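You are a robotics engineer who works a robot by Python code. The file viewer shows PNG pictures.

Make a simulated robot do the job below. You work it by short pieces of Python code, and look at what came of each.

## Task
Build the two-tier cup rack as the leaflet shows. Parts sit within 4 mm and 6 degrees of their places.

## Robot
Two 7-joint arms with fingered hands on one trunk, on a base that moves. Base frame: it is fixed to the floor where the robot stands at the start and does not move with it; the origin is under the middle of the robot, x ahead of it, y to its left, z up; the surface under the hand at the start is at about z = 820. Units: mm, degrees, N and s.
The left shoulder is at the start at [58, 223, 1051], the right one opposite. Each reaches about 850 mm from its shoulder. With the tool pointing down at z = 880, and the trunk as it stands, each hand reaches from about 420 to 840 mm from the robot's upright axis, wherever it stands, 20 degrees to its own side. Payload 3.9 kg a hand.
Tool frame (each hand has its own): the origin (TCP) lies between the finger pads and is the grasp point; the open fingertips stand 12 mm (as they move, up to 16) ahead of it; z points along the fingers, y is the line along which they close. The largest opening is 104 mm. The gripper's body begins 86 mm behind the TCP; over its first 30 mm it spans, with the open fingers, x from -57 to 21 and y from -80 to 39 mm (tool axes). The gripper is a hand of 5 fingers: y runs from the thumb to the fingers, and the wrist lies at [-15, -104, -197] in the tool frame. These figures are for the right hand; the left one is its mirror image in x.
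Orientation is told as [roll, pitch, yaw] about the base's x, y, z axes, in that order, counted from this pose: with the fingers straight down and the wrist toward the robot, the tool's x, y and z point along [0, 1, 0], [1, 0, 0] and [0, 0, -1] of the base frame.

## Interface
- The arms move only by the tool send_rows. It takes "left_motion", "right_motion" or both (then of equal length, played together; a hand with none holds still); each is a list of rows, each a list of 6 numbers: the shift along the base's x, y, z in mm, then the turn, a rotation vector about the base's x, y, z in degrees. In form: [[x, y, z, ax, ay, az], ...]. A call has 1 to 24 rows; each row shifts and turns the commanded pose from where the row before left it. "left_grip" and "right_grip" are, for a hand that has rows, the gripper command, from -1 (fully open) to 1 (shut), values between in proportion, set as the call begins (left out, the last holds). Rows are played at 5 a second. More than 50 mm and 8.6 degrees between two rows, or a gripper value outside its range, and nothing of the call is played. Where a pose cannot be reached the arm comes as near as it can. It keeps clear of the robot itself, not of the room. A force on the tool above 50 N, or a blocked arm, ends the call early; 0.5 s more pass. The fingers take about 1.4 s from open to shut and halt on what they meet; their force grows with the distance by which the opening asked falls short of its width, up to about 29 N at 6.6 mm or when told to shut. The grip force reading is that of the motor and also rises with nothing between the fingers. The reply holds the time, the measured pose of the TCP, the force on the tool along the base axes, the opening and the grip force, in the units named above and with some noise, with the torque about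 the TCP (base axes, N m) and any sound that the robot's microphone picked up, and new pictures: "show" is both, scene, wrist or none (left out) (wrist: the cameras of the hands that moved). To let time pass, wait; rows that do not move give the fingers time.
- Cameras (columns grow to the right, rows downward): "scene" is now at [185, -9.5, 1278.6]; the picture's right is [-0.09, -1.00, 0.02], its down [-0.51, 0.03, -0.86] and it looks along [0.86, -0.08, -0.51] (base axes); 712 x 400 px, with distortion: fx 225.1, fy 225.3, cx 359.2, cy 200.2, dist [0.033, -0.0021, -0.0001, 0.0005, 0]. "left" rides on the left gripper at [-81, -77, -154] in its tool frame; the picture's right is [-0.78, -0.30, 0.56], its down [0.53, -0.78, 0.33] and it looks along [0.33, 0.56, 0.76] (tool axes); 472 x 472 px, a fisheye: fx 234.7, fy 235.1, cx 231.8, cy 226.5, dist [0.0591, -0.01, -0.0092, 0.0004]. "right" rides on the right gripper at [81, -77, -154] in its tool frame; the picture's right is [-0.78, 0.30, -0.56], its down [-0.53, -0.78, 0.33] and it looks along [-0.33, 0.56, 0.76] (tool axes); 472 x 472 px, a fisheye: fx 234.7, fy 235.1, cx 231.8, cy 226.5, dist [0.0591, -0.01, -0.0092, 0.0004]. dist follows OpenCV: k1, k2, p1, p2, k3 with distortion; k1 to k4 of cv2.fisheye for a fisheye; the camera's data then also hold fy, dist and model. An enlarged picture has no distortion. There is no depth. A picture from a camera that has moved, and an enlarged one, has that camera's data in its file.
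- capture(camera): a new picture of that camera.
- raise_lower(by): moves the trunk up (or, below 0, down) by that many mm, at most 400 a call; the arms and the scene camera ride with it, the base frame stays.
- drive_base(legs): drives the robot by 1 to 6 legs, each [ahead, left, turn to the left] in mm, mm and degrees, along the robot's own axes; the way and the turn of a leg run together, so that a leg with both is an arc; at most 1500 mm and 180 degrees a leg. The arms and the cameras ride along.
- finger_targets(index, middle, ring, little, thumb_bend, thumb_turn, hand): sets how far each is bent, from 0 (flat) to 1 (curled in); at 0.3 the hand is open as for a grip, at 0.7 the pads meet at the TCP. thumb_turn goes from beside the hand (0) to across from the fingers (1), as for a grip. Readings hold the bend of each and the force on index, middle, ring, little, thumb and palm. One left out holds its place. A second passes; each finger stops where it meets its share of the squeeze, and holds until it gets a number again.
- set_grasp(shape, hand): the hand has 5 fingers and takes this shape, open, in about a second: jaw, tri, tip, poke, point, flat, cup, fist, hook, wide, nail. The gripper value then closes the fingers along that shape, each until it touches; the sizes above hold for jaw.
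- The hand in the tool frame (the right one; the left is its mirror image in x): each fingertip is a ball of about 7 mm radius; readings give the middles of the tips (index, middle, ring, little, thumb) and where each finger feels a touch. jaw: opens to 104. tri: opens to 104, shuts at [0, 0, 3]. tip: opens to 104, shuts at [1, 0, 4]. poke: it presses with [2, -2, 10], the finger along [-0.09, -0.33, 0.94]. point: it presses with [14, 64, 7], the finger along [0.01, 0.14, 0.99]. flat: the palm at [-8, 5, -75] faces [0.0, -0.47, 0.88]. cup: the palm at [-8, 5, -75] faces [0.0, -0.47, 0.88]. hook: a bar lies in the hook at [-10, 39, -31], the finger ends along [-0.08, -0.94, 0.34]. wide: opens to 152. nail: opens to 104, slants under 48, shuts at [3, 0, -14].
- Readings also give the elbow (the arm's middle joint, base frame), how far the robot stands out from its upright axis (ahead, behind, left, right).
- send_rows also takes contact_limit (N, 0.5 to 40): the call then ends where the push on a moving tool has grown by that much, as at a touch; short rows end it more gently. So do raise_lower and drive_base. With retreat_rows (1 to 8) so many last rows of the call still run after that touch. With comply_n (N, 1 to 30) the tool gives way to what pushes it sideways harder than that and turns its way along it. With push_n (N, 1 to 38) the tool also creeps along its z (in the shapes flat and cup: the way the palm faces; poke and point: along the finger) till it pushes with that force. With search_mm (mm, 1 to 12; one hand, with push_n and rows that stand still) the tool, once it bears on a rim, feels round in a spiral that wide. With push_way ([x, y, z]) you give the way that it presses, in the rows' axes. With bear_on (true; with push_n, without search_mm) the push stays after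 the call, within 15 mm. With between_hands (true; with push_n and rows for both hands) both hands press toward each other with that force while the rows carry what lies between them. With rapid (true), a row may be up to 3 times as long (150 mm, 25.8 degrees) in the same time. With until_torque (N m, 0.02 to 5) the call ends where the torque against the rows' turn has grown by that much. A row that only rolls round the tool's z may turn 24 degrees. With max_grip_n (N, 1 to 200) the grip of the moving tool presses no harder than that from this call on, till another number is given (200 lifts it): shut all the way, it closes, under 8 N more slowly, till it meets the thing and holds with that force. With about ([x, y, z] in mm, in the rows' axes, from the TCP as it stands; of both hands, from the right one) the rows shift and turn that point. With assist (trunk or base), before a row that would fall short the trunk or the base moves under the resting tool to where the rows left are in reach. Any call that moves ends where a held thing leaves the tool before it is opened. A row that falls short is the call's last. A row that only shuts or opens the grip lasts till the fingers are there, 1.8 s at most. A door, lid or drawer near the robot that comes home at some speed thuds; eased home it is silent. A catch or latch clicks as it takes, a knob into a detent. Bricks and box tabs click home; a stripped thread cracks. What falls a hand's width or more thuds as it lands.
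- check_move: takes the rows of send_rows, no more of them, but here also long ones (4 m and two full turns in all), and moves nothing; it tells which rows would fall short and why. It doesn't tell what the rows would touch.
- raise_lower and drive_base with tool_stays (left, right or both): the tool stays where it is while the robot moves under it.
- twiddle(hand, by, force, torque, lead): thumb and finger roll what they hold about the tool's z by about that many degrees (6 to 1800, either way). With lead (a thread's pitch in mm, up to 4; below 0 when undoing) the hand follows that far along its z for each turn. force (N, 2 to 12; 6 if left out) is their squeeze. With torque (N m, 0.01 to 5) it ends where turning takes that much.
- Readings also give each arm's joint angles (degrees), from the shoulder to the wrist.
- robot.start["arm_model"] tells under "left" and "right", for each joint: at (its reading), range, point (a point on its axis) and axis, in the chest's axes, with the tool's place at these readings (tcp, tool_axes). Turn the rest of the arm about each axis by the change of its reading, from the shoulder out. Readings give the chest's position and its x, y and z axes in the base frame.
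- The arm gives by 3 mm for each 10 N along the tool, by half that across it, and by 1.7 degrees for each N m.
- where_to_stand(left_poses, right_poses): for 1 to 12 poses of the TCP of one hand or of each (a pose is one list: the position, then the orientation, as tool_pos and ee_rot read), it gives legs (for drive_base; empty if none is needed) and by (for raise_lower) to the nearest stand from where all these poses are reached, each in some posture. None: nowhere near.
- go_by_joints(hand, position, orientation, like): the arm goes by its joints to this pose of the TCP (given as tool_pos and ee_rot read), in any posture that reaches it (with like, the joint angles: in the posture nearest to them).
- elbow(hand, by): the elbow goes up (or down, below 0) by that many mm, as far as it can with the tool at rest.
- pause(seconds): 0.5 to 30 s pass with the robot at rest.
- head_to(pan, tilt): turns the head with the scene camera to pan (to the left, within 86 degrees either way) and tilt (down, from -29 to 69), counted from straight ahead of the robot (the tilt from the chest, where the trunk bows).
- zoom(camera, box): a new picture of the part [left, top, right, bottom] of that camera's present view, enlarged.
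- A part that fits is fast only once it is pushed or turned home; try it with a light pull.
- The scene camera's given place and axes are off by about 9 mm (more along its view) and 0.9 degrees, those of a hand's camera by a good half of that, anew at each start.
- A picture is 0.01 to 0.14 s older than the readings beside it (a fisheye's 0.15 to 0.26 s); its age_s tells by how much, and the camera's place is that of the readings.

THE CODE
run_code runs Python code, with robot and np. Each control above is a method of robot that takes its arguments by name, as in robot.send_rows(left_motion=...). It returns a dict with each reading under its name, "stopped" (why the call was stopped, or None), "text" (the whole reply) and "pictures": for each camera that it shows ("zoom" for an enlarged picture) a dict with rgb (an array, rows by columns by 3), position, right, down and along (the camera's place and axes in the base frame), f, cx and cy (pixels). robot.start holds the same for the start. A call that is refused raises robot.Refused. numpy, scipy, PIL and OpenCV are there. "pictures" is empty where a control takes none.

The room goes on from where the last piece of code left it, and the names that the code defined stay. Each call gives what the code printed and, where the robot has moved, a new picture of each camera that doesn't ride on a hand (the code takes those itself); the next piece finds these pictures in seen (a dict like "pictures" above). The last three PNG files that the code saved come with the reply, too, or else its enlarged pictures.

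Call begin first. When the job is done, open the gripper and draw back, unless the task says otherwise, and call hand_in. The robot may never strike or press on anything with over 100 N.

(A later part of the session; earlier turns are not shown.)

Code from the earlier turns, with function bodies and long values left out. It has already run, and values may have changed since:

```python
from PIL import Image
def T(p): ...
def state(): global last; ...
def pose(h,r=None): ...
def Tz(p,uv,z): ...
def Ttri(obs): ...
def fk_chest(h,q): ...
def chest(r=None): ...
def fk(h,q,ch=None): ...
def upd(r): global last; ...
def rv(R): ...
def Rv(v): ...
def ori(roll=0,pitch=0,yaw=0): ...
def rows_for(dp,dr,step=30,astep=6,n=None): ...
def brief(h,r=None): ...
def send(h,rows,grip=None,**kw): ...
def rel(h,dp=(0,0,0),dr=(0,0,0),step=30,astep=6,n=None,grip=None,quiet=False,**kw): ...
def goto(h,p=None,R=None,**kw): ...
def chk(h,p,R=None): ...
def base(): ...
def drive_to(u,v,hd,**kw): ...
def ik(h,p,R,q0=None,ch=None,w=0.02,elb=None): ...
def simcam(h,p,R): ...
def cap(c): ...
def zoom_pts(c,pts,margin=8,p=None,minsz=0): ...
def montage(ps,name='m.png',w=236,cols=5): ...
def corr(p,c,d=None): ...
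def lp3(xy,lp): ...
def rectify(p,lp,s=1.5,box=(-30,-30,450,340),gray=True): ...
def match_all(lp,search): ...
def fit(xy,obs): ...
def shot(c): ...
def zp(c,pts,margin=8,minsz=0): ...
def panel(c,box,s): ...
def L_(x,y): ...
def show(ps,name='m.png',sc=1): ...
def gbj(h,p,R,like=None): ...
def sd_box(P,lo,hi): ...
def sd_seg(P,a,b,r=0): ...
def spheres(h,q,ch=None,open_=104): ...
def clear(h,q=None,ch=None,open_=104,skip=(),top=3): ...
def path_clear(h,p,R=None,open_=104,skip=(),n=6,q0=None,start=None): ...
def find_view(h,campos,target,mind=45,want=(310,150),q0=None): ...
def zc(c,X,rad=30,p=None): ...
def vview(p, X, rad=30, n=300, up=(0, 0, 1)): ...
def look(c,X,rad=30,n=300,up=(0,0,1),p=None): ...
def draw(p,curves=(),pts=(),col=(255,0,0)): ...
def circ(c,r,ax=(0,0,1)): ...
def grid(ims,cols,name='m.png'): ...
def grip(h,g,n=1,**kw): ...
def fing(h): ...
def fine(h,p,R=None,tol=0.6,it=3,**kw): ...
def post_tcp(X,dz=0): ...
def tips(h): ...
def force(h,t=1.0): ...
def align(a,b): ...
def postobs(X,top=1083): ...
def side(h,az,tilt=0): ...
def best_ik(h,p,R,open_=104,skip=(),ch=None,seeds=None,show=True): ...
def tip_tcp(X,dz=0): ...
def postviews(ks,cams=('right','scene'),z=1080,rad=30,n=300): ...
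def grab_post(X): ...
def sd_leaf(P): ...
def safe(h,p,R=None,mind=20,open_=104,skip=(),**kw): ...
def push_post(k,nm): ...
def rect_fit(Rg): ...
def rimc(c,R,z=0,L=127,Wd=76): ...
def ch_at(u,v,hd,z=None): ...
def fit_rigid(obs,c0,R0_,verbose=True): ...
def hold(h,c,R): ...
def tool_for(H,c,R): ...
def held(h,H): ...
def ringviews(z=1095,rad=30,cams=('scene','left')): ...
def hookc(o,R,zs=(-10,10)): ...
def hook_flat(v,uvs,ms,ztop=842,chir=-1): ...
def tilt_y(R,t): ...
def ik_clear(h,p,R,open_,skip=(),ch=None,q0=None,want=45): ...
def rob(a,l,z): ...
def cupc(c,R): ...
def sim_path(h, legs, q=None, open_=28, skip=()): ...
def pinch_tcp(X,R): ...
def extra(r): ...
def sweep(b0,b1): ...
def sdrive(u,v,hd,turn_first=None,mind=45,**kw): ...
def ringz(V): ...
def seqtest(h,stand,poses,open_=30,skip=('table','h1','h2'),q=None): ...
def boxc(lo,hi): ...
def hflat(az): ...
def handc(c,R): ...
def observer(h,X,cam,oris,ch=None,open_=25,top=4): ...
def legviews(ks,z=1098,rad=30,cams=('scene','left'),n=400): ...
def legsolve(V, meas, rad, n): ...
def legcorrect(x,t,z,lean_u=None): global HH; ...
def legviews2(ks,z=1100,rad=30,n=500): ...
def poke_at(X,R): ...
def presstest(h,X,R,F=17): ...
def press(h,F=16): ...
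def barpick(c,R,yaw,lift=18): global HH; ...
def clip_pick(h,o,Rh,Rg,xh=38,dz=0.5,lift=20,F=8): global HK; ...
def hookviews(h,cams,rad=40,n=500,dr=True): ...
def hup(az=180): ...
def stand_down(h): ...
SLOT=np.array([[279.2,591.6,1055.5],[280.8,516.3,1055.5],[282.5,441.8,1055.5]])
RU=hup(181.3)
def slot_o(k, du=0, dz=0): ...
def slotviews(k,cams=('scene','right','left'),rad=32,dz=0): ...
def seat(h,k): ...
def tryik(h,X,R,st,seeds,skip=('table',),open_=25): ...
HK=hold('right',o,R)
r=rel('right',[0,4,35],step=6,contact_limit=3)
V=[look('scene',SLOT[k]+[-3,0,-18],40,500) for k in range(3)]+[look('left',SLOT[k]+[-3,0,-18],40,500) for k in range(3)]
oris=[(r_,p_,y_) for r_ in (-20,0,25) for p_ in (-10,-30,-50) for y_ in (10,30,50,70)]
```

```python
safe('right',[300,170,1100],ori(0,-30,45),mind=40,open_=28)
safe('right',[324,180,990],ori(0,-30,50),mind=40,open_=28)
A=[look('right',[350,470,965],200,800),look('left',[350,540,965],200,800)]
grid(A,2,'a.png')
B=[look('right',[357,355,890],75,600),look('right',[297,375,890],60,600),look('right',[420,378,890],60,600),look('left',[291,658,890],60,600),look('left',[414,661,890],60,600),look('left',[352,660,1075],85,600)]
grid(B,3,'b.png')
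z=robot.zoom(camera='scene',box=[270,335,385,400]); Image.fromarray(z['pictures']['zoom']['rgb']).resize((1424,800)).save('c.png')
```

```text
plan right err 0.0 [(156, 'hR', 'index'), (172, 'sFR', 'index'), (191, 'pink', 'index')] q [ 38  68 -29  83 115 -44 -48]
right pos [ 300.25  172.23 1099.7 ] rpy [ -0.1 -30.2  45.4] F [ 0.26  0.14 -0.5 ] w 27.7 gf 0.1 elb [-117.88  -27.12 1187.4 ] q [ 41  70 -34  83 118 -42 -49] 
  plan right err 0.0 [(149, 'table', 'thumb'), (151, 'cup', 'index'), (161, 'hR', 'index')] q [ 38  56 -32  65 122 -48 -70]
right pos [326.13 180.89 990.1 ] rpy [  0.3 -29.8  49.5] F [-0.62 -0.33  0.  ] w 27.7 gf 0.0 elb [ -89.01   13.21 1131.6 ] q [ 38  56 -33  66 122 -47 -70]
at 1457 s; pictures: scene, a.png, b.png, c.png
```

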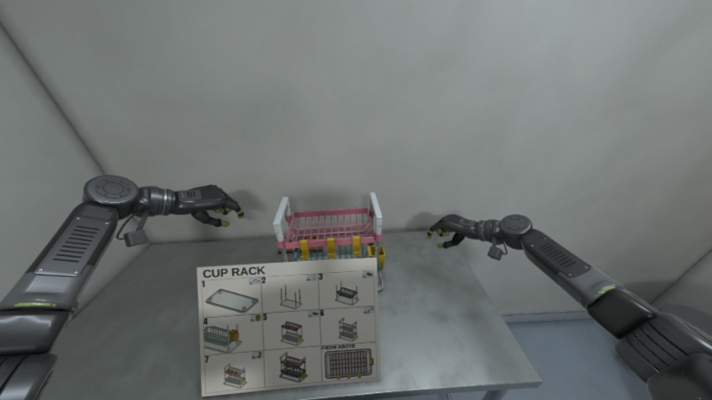

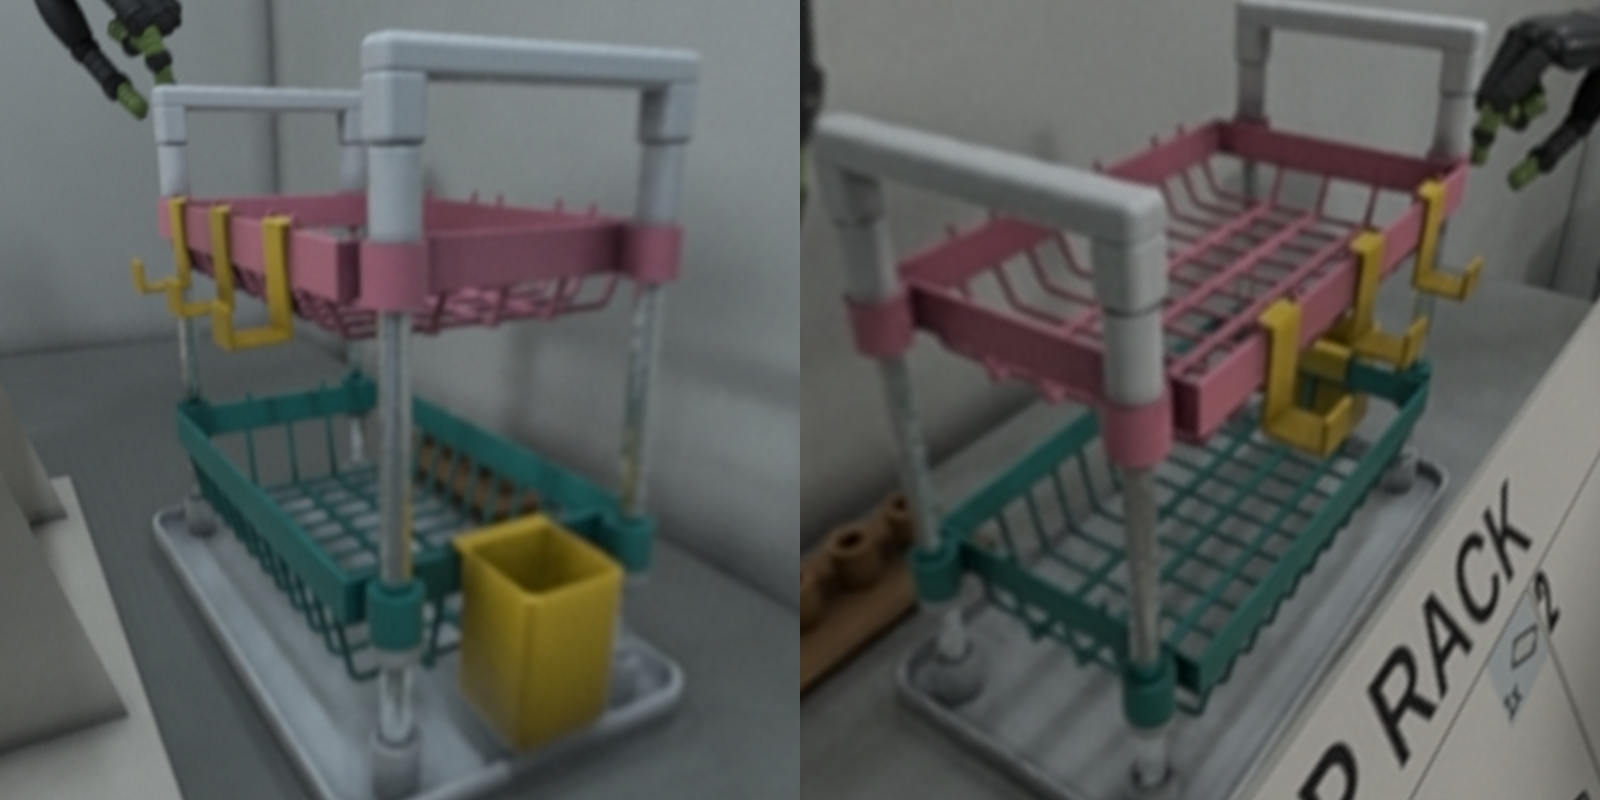

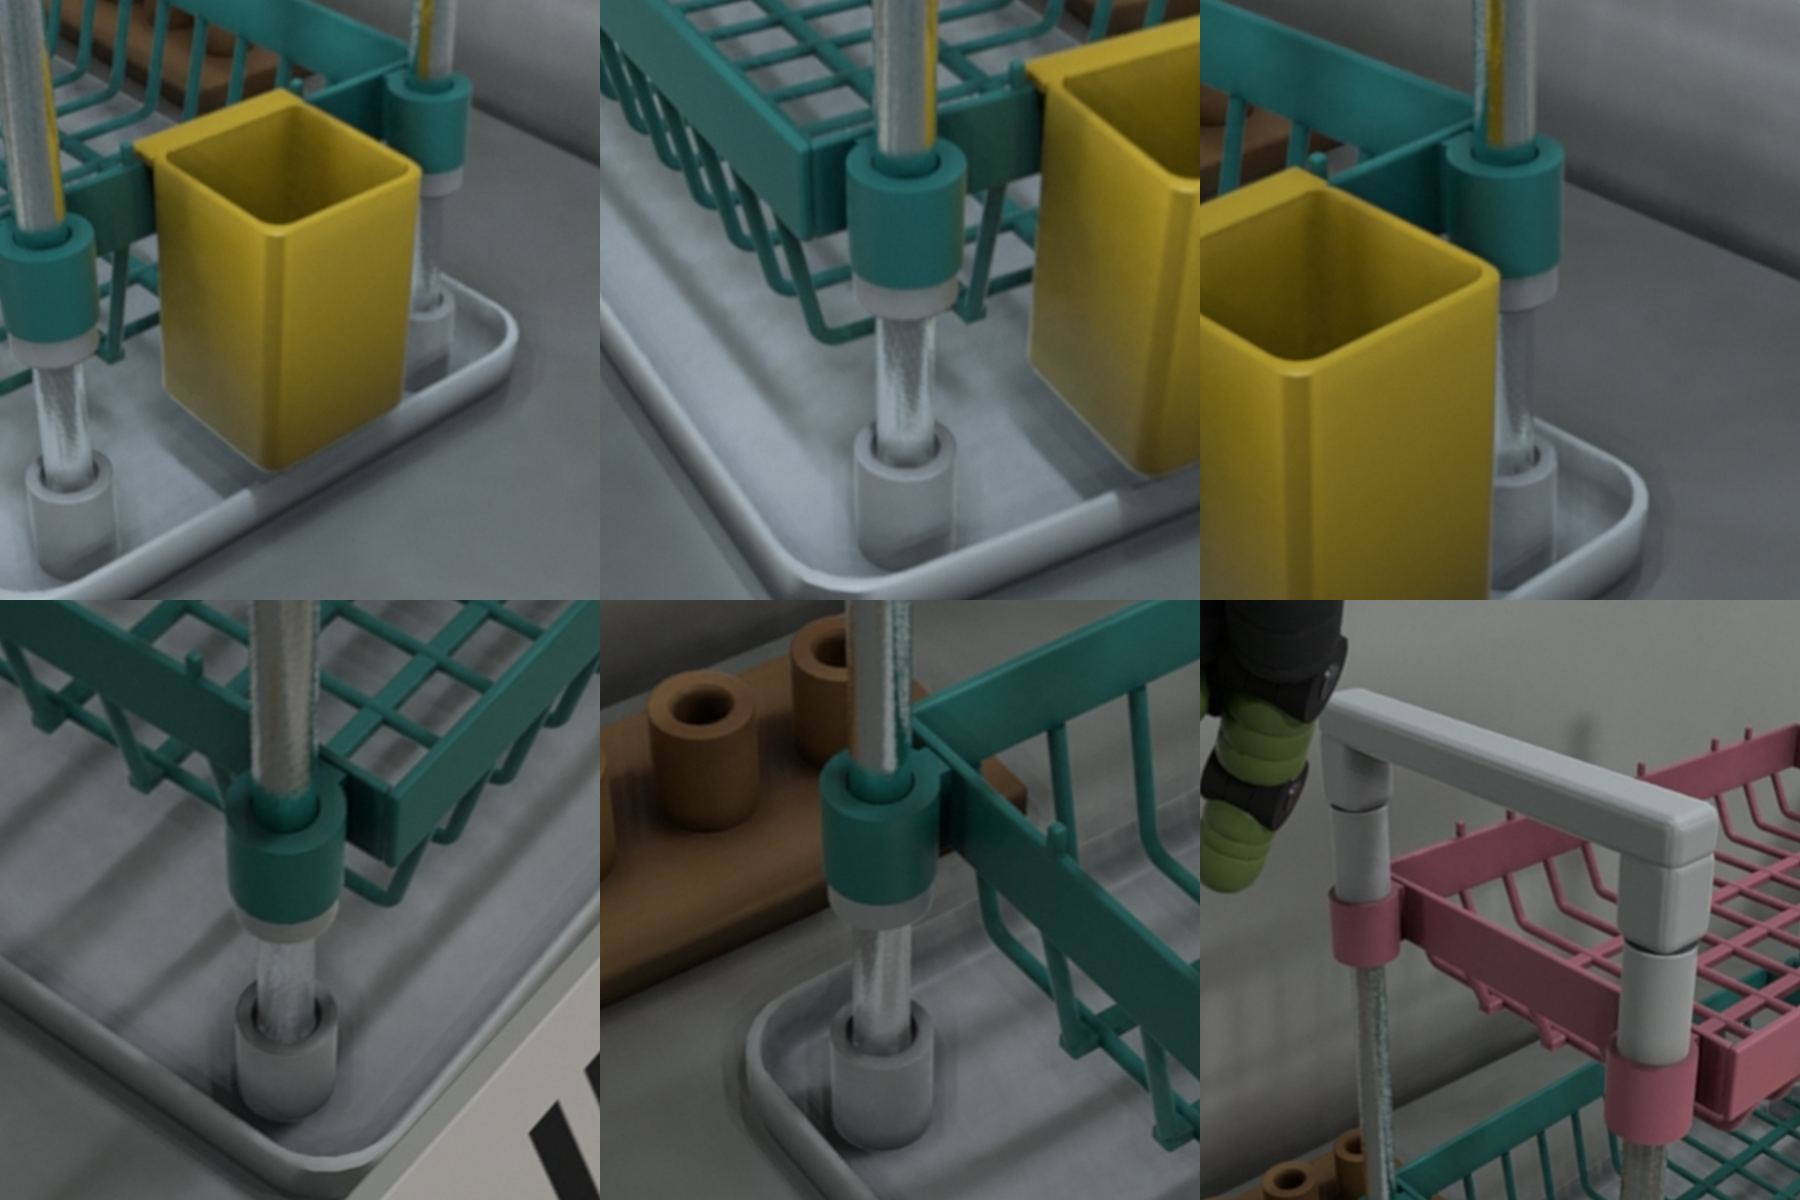

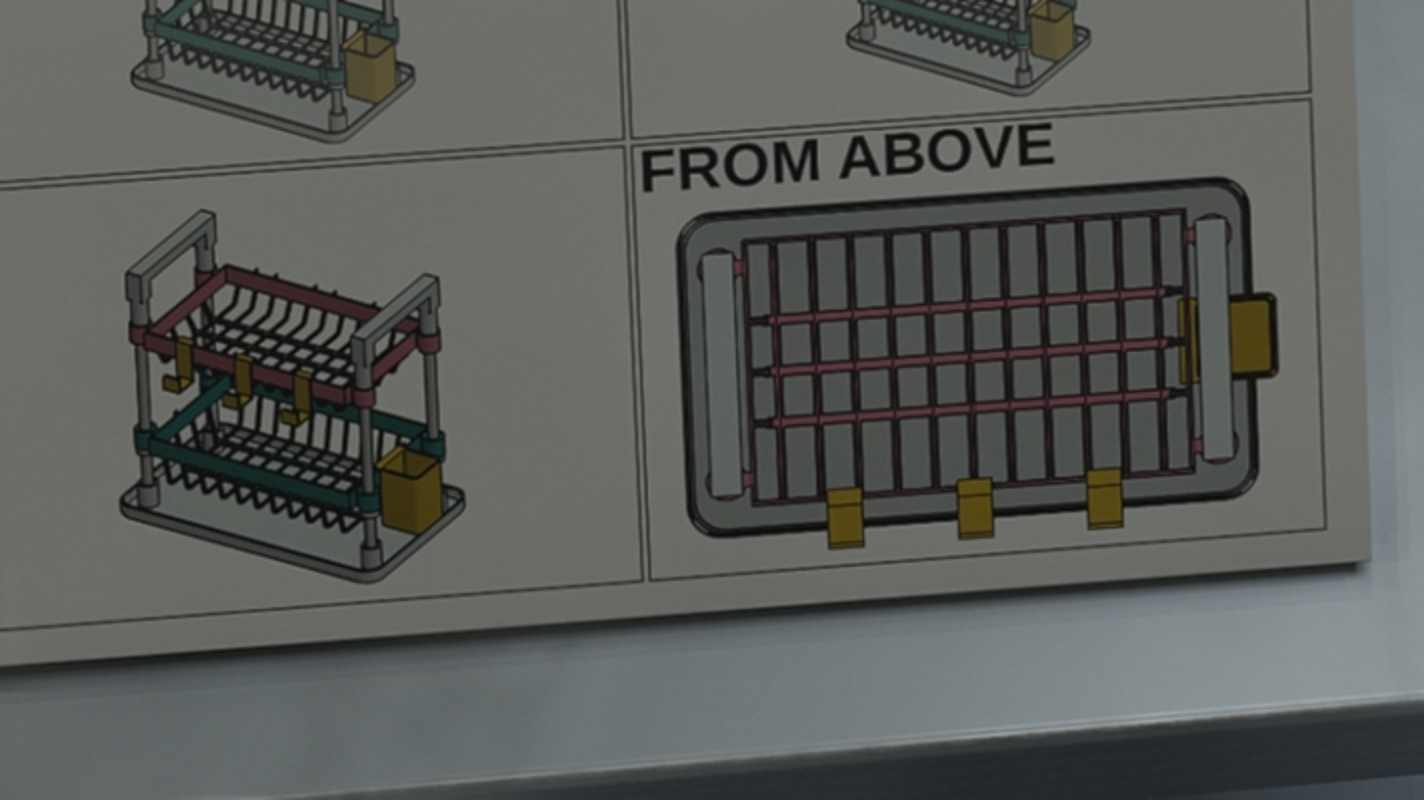

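```python
top=Tz(B[0],[(157,160),(273,236),(420,172),(297,98)],924.); print(top)
im1=draw(B[0],[np.array([t,t-[0,0,72]]) for t in top[:3]])
ims=[im1]
for k in (0,2):
    v=look('left',SLOT[k]+[-8,0,-18],35,600); ims.append(draw(v,hookc(slot_o(k),RU)))
grid(ims,3)
safe('right',[250,150,1150],ori(0,-30,35),mind=40,open_=28)
safe('right',rob(410,-300,1300),ori(0,-30,25),mind=40,open_=28)
safe('left',[240,830,1260],ori(0,-30,-40),mind=40,open_=28)
safe('left',rob(380,320,1310),ori(0,-30,0),mind=40,open_=28)
for h in ('left','right'):
    upd(robot.set_grasp(shape='jaw',hand=h)); grip(h,-1.0,max_grip_n=200); brief(h); print(clear(h))
r=upd(robot.pause(seconds=2)); extra(r)
Image.fromarray(look('scene',[330,517,1020],220,800)['rgb']).save('f.png')
```

```text
[[336.47 384.56 924.  ]
 [335.69 338.26 924.  ]
 [381.64 339.58 924.  ]
 [385.03 390.27 924.  ]]
  plan right err 0.0 [(164, 'hR', 'index'), (169, 'sFR', 'index'), (170, 'cup', 'index')] q [ 35  89 -34 102 116 -27 -30]
right pos [ 248.53  148.69 1149.6 ] rpy [ -0.6 -30.1  35.3] F [0.26 0.37 0.1 ] w 27.7 gf 0.0 elb [-184.55  -64.46 1269.4 ] q [ 33  90 -33 102 118 -26 -31] 
  plan right err 0.0 [(190, 'hR', 'index'), (211, 'sFR', 'index'), (226, 'leaf', 'index')] q [ 51  82 -13 130  76 -65  34]
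right pos [ 147.59  247.86 1302.9 ] rpy [  0.2 -30.1  25.1] F [0.35 0.19 0.1 ] w 27.7 gf 0.0 elb [-147.43  -51.36 1242.8 ] q [ 48  80  -9 130  76 -67  32] 
  plan left err 0.0 [(90, 'hL', 'index'), (106, 'leaf', 'thumb2'), (111, 'sFL', 'index')] q [ 69  40 -24  72  90 -74 -33]
left pos [ 237.86  832.86 1259.5 ] rpy [  0.2 -30.1 -40.4] F [ 0.14 -0.26  0.6 ] w 26.4 gf 0.1 elb [-137.58  940.75 1192.7 ] q [ 69  41 -24  72  92 -74 -33] 
  plan left err 0.0 [(160, 'leaf', 'thumb'), (218, 'hL', 'index'), (244, 'lwall', 'upper')] q [ 35  74  14 133  75 -81  33]
left pos [   6.68  853.91 1308.2 ] rpy [ -0.  -30.2   0.3] F [-0.27  0.08  0.5 ] w 26.4 gf 0.0 elb [-352.36 1016.89 1226.2 ] q [ 28  78  18 134  76 -76  35] 
left pos [   6.64  853.78 1308.3 ] rpy [ -0.  -30.3   0.3] F [-0.58 -0.2   1.1 ] w 102.5 gf 0.0 elb [-353.68 1019.36 1226.5 ] q [ 28  78  18 134  76 -76  35] 
[(243, 'lwall', 'upper'), (272, 'leaf', 'index'), (350, 'hL', 'index')]
right pos [ 148.43  248.2  1301.8 ] rpy [  0.2 -30.   25.2] F [-0.18  0.13 -0.4 ] w 103.1 gf 0.0 elb [-150.72  -53.47 1241.6 ] q [ 47  79  -8 129  76 -67  32] 
[(240, 'hR', 'index'), (254, 'leaf', 'thumb'), (274, 'sFR', 'index')]
at 1471 s; pictures: scene, m.png, f.png
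```

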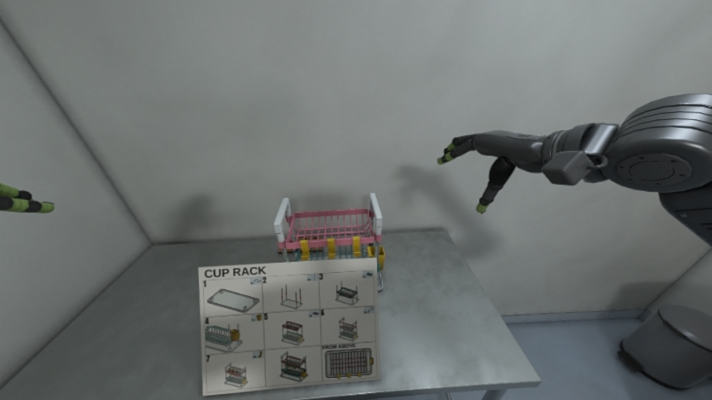

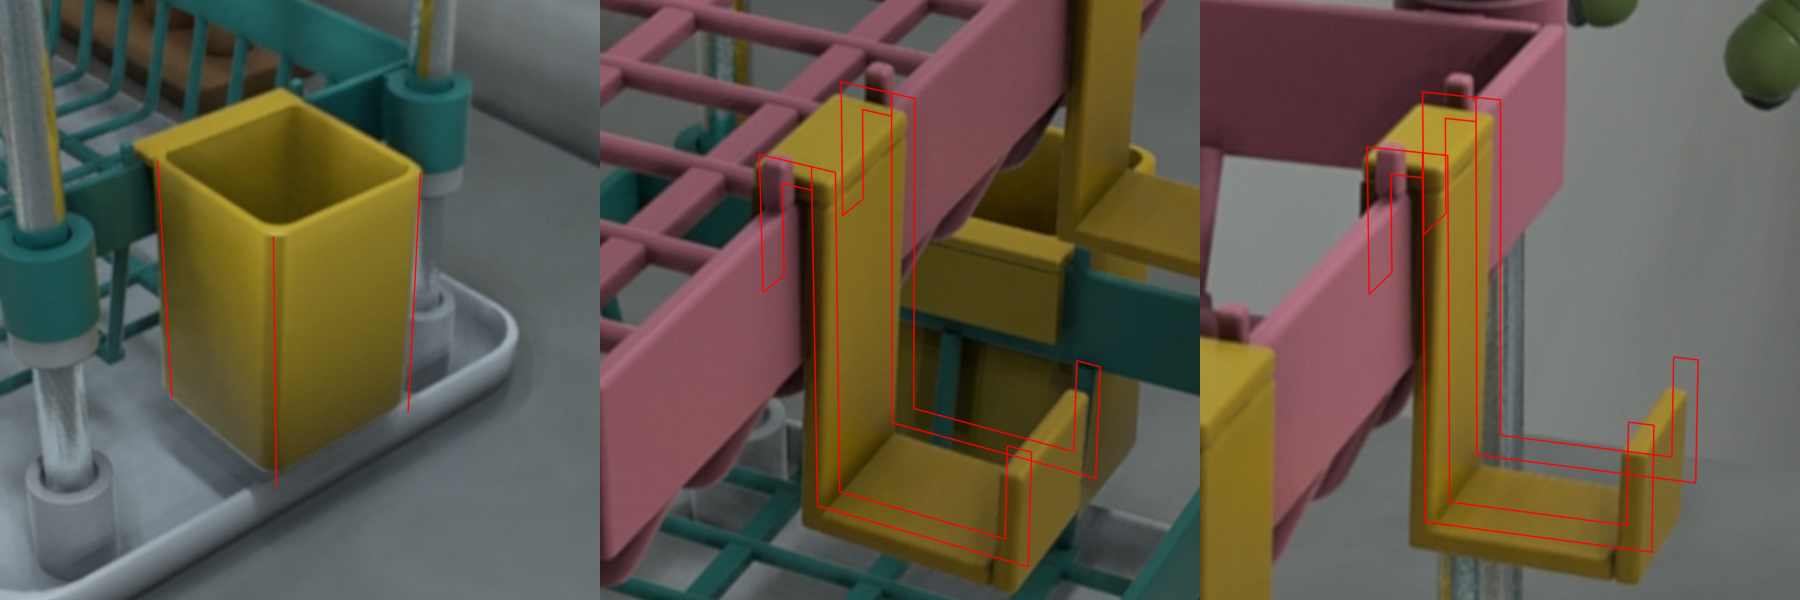

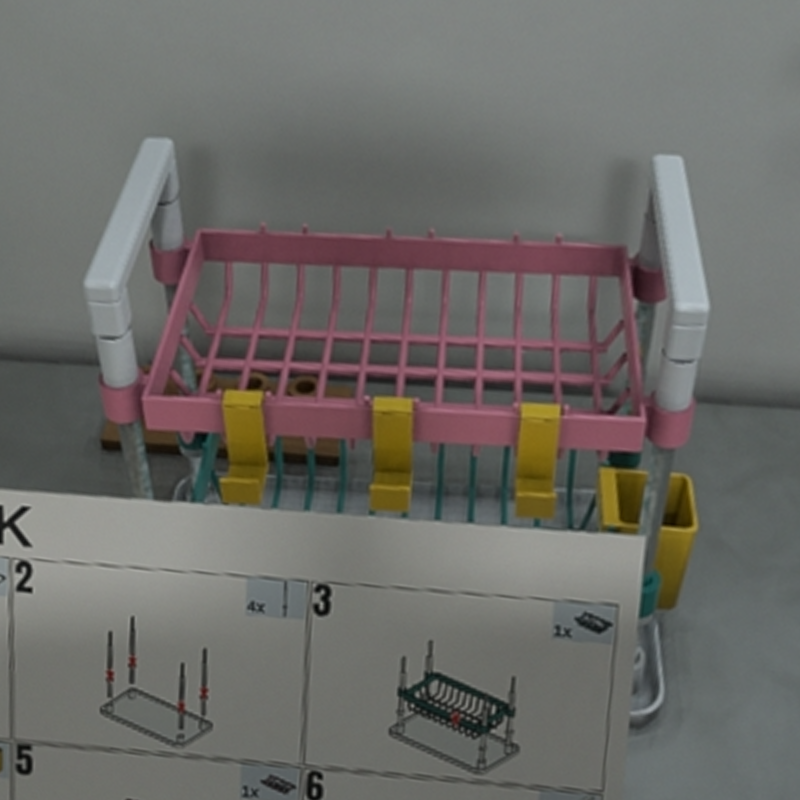

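Request:
hand_in()

```text
Handed in.
```

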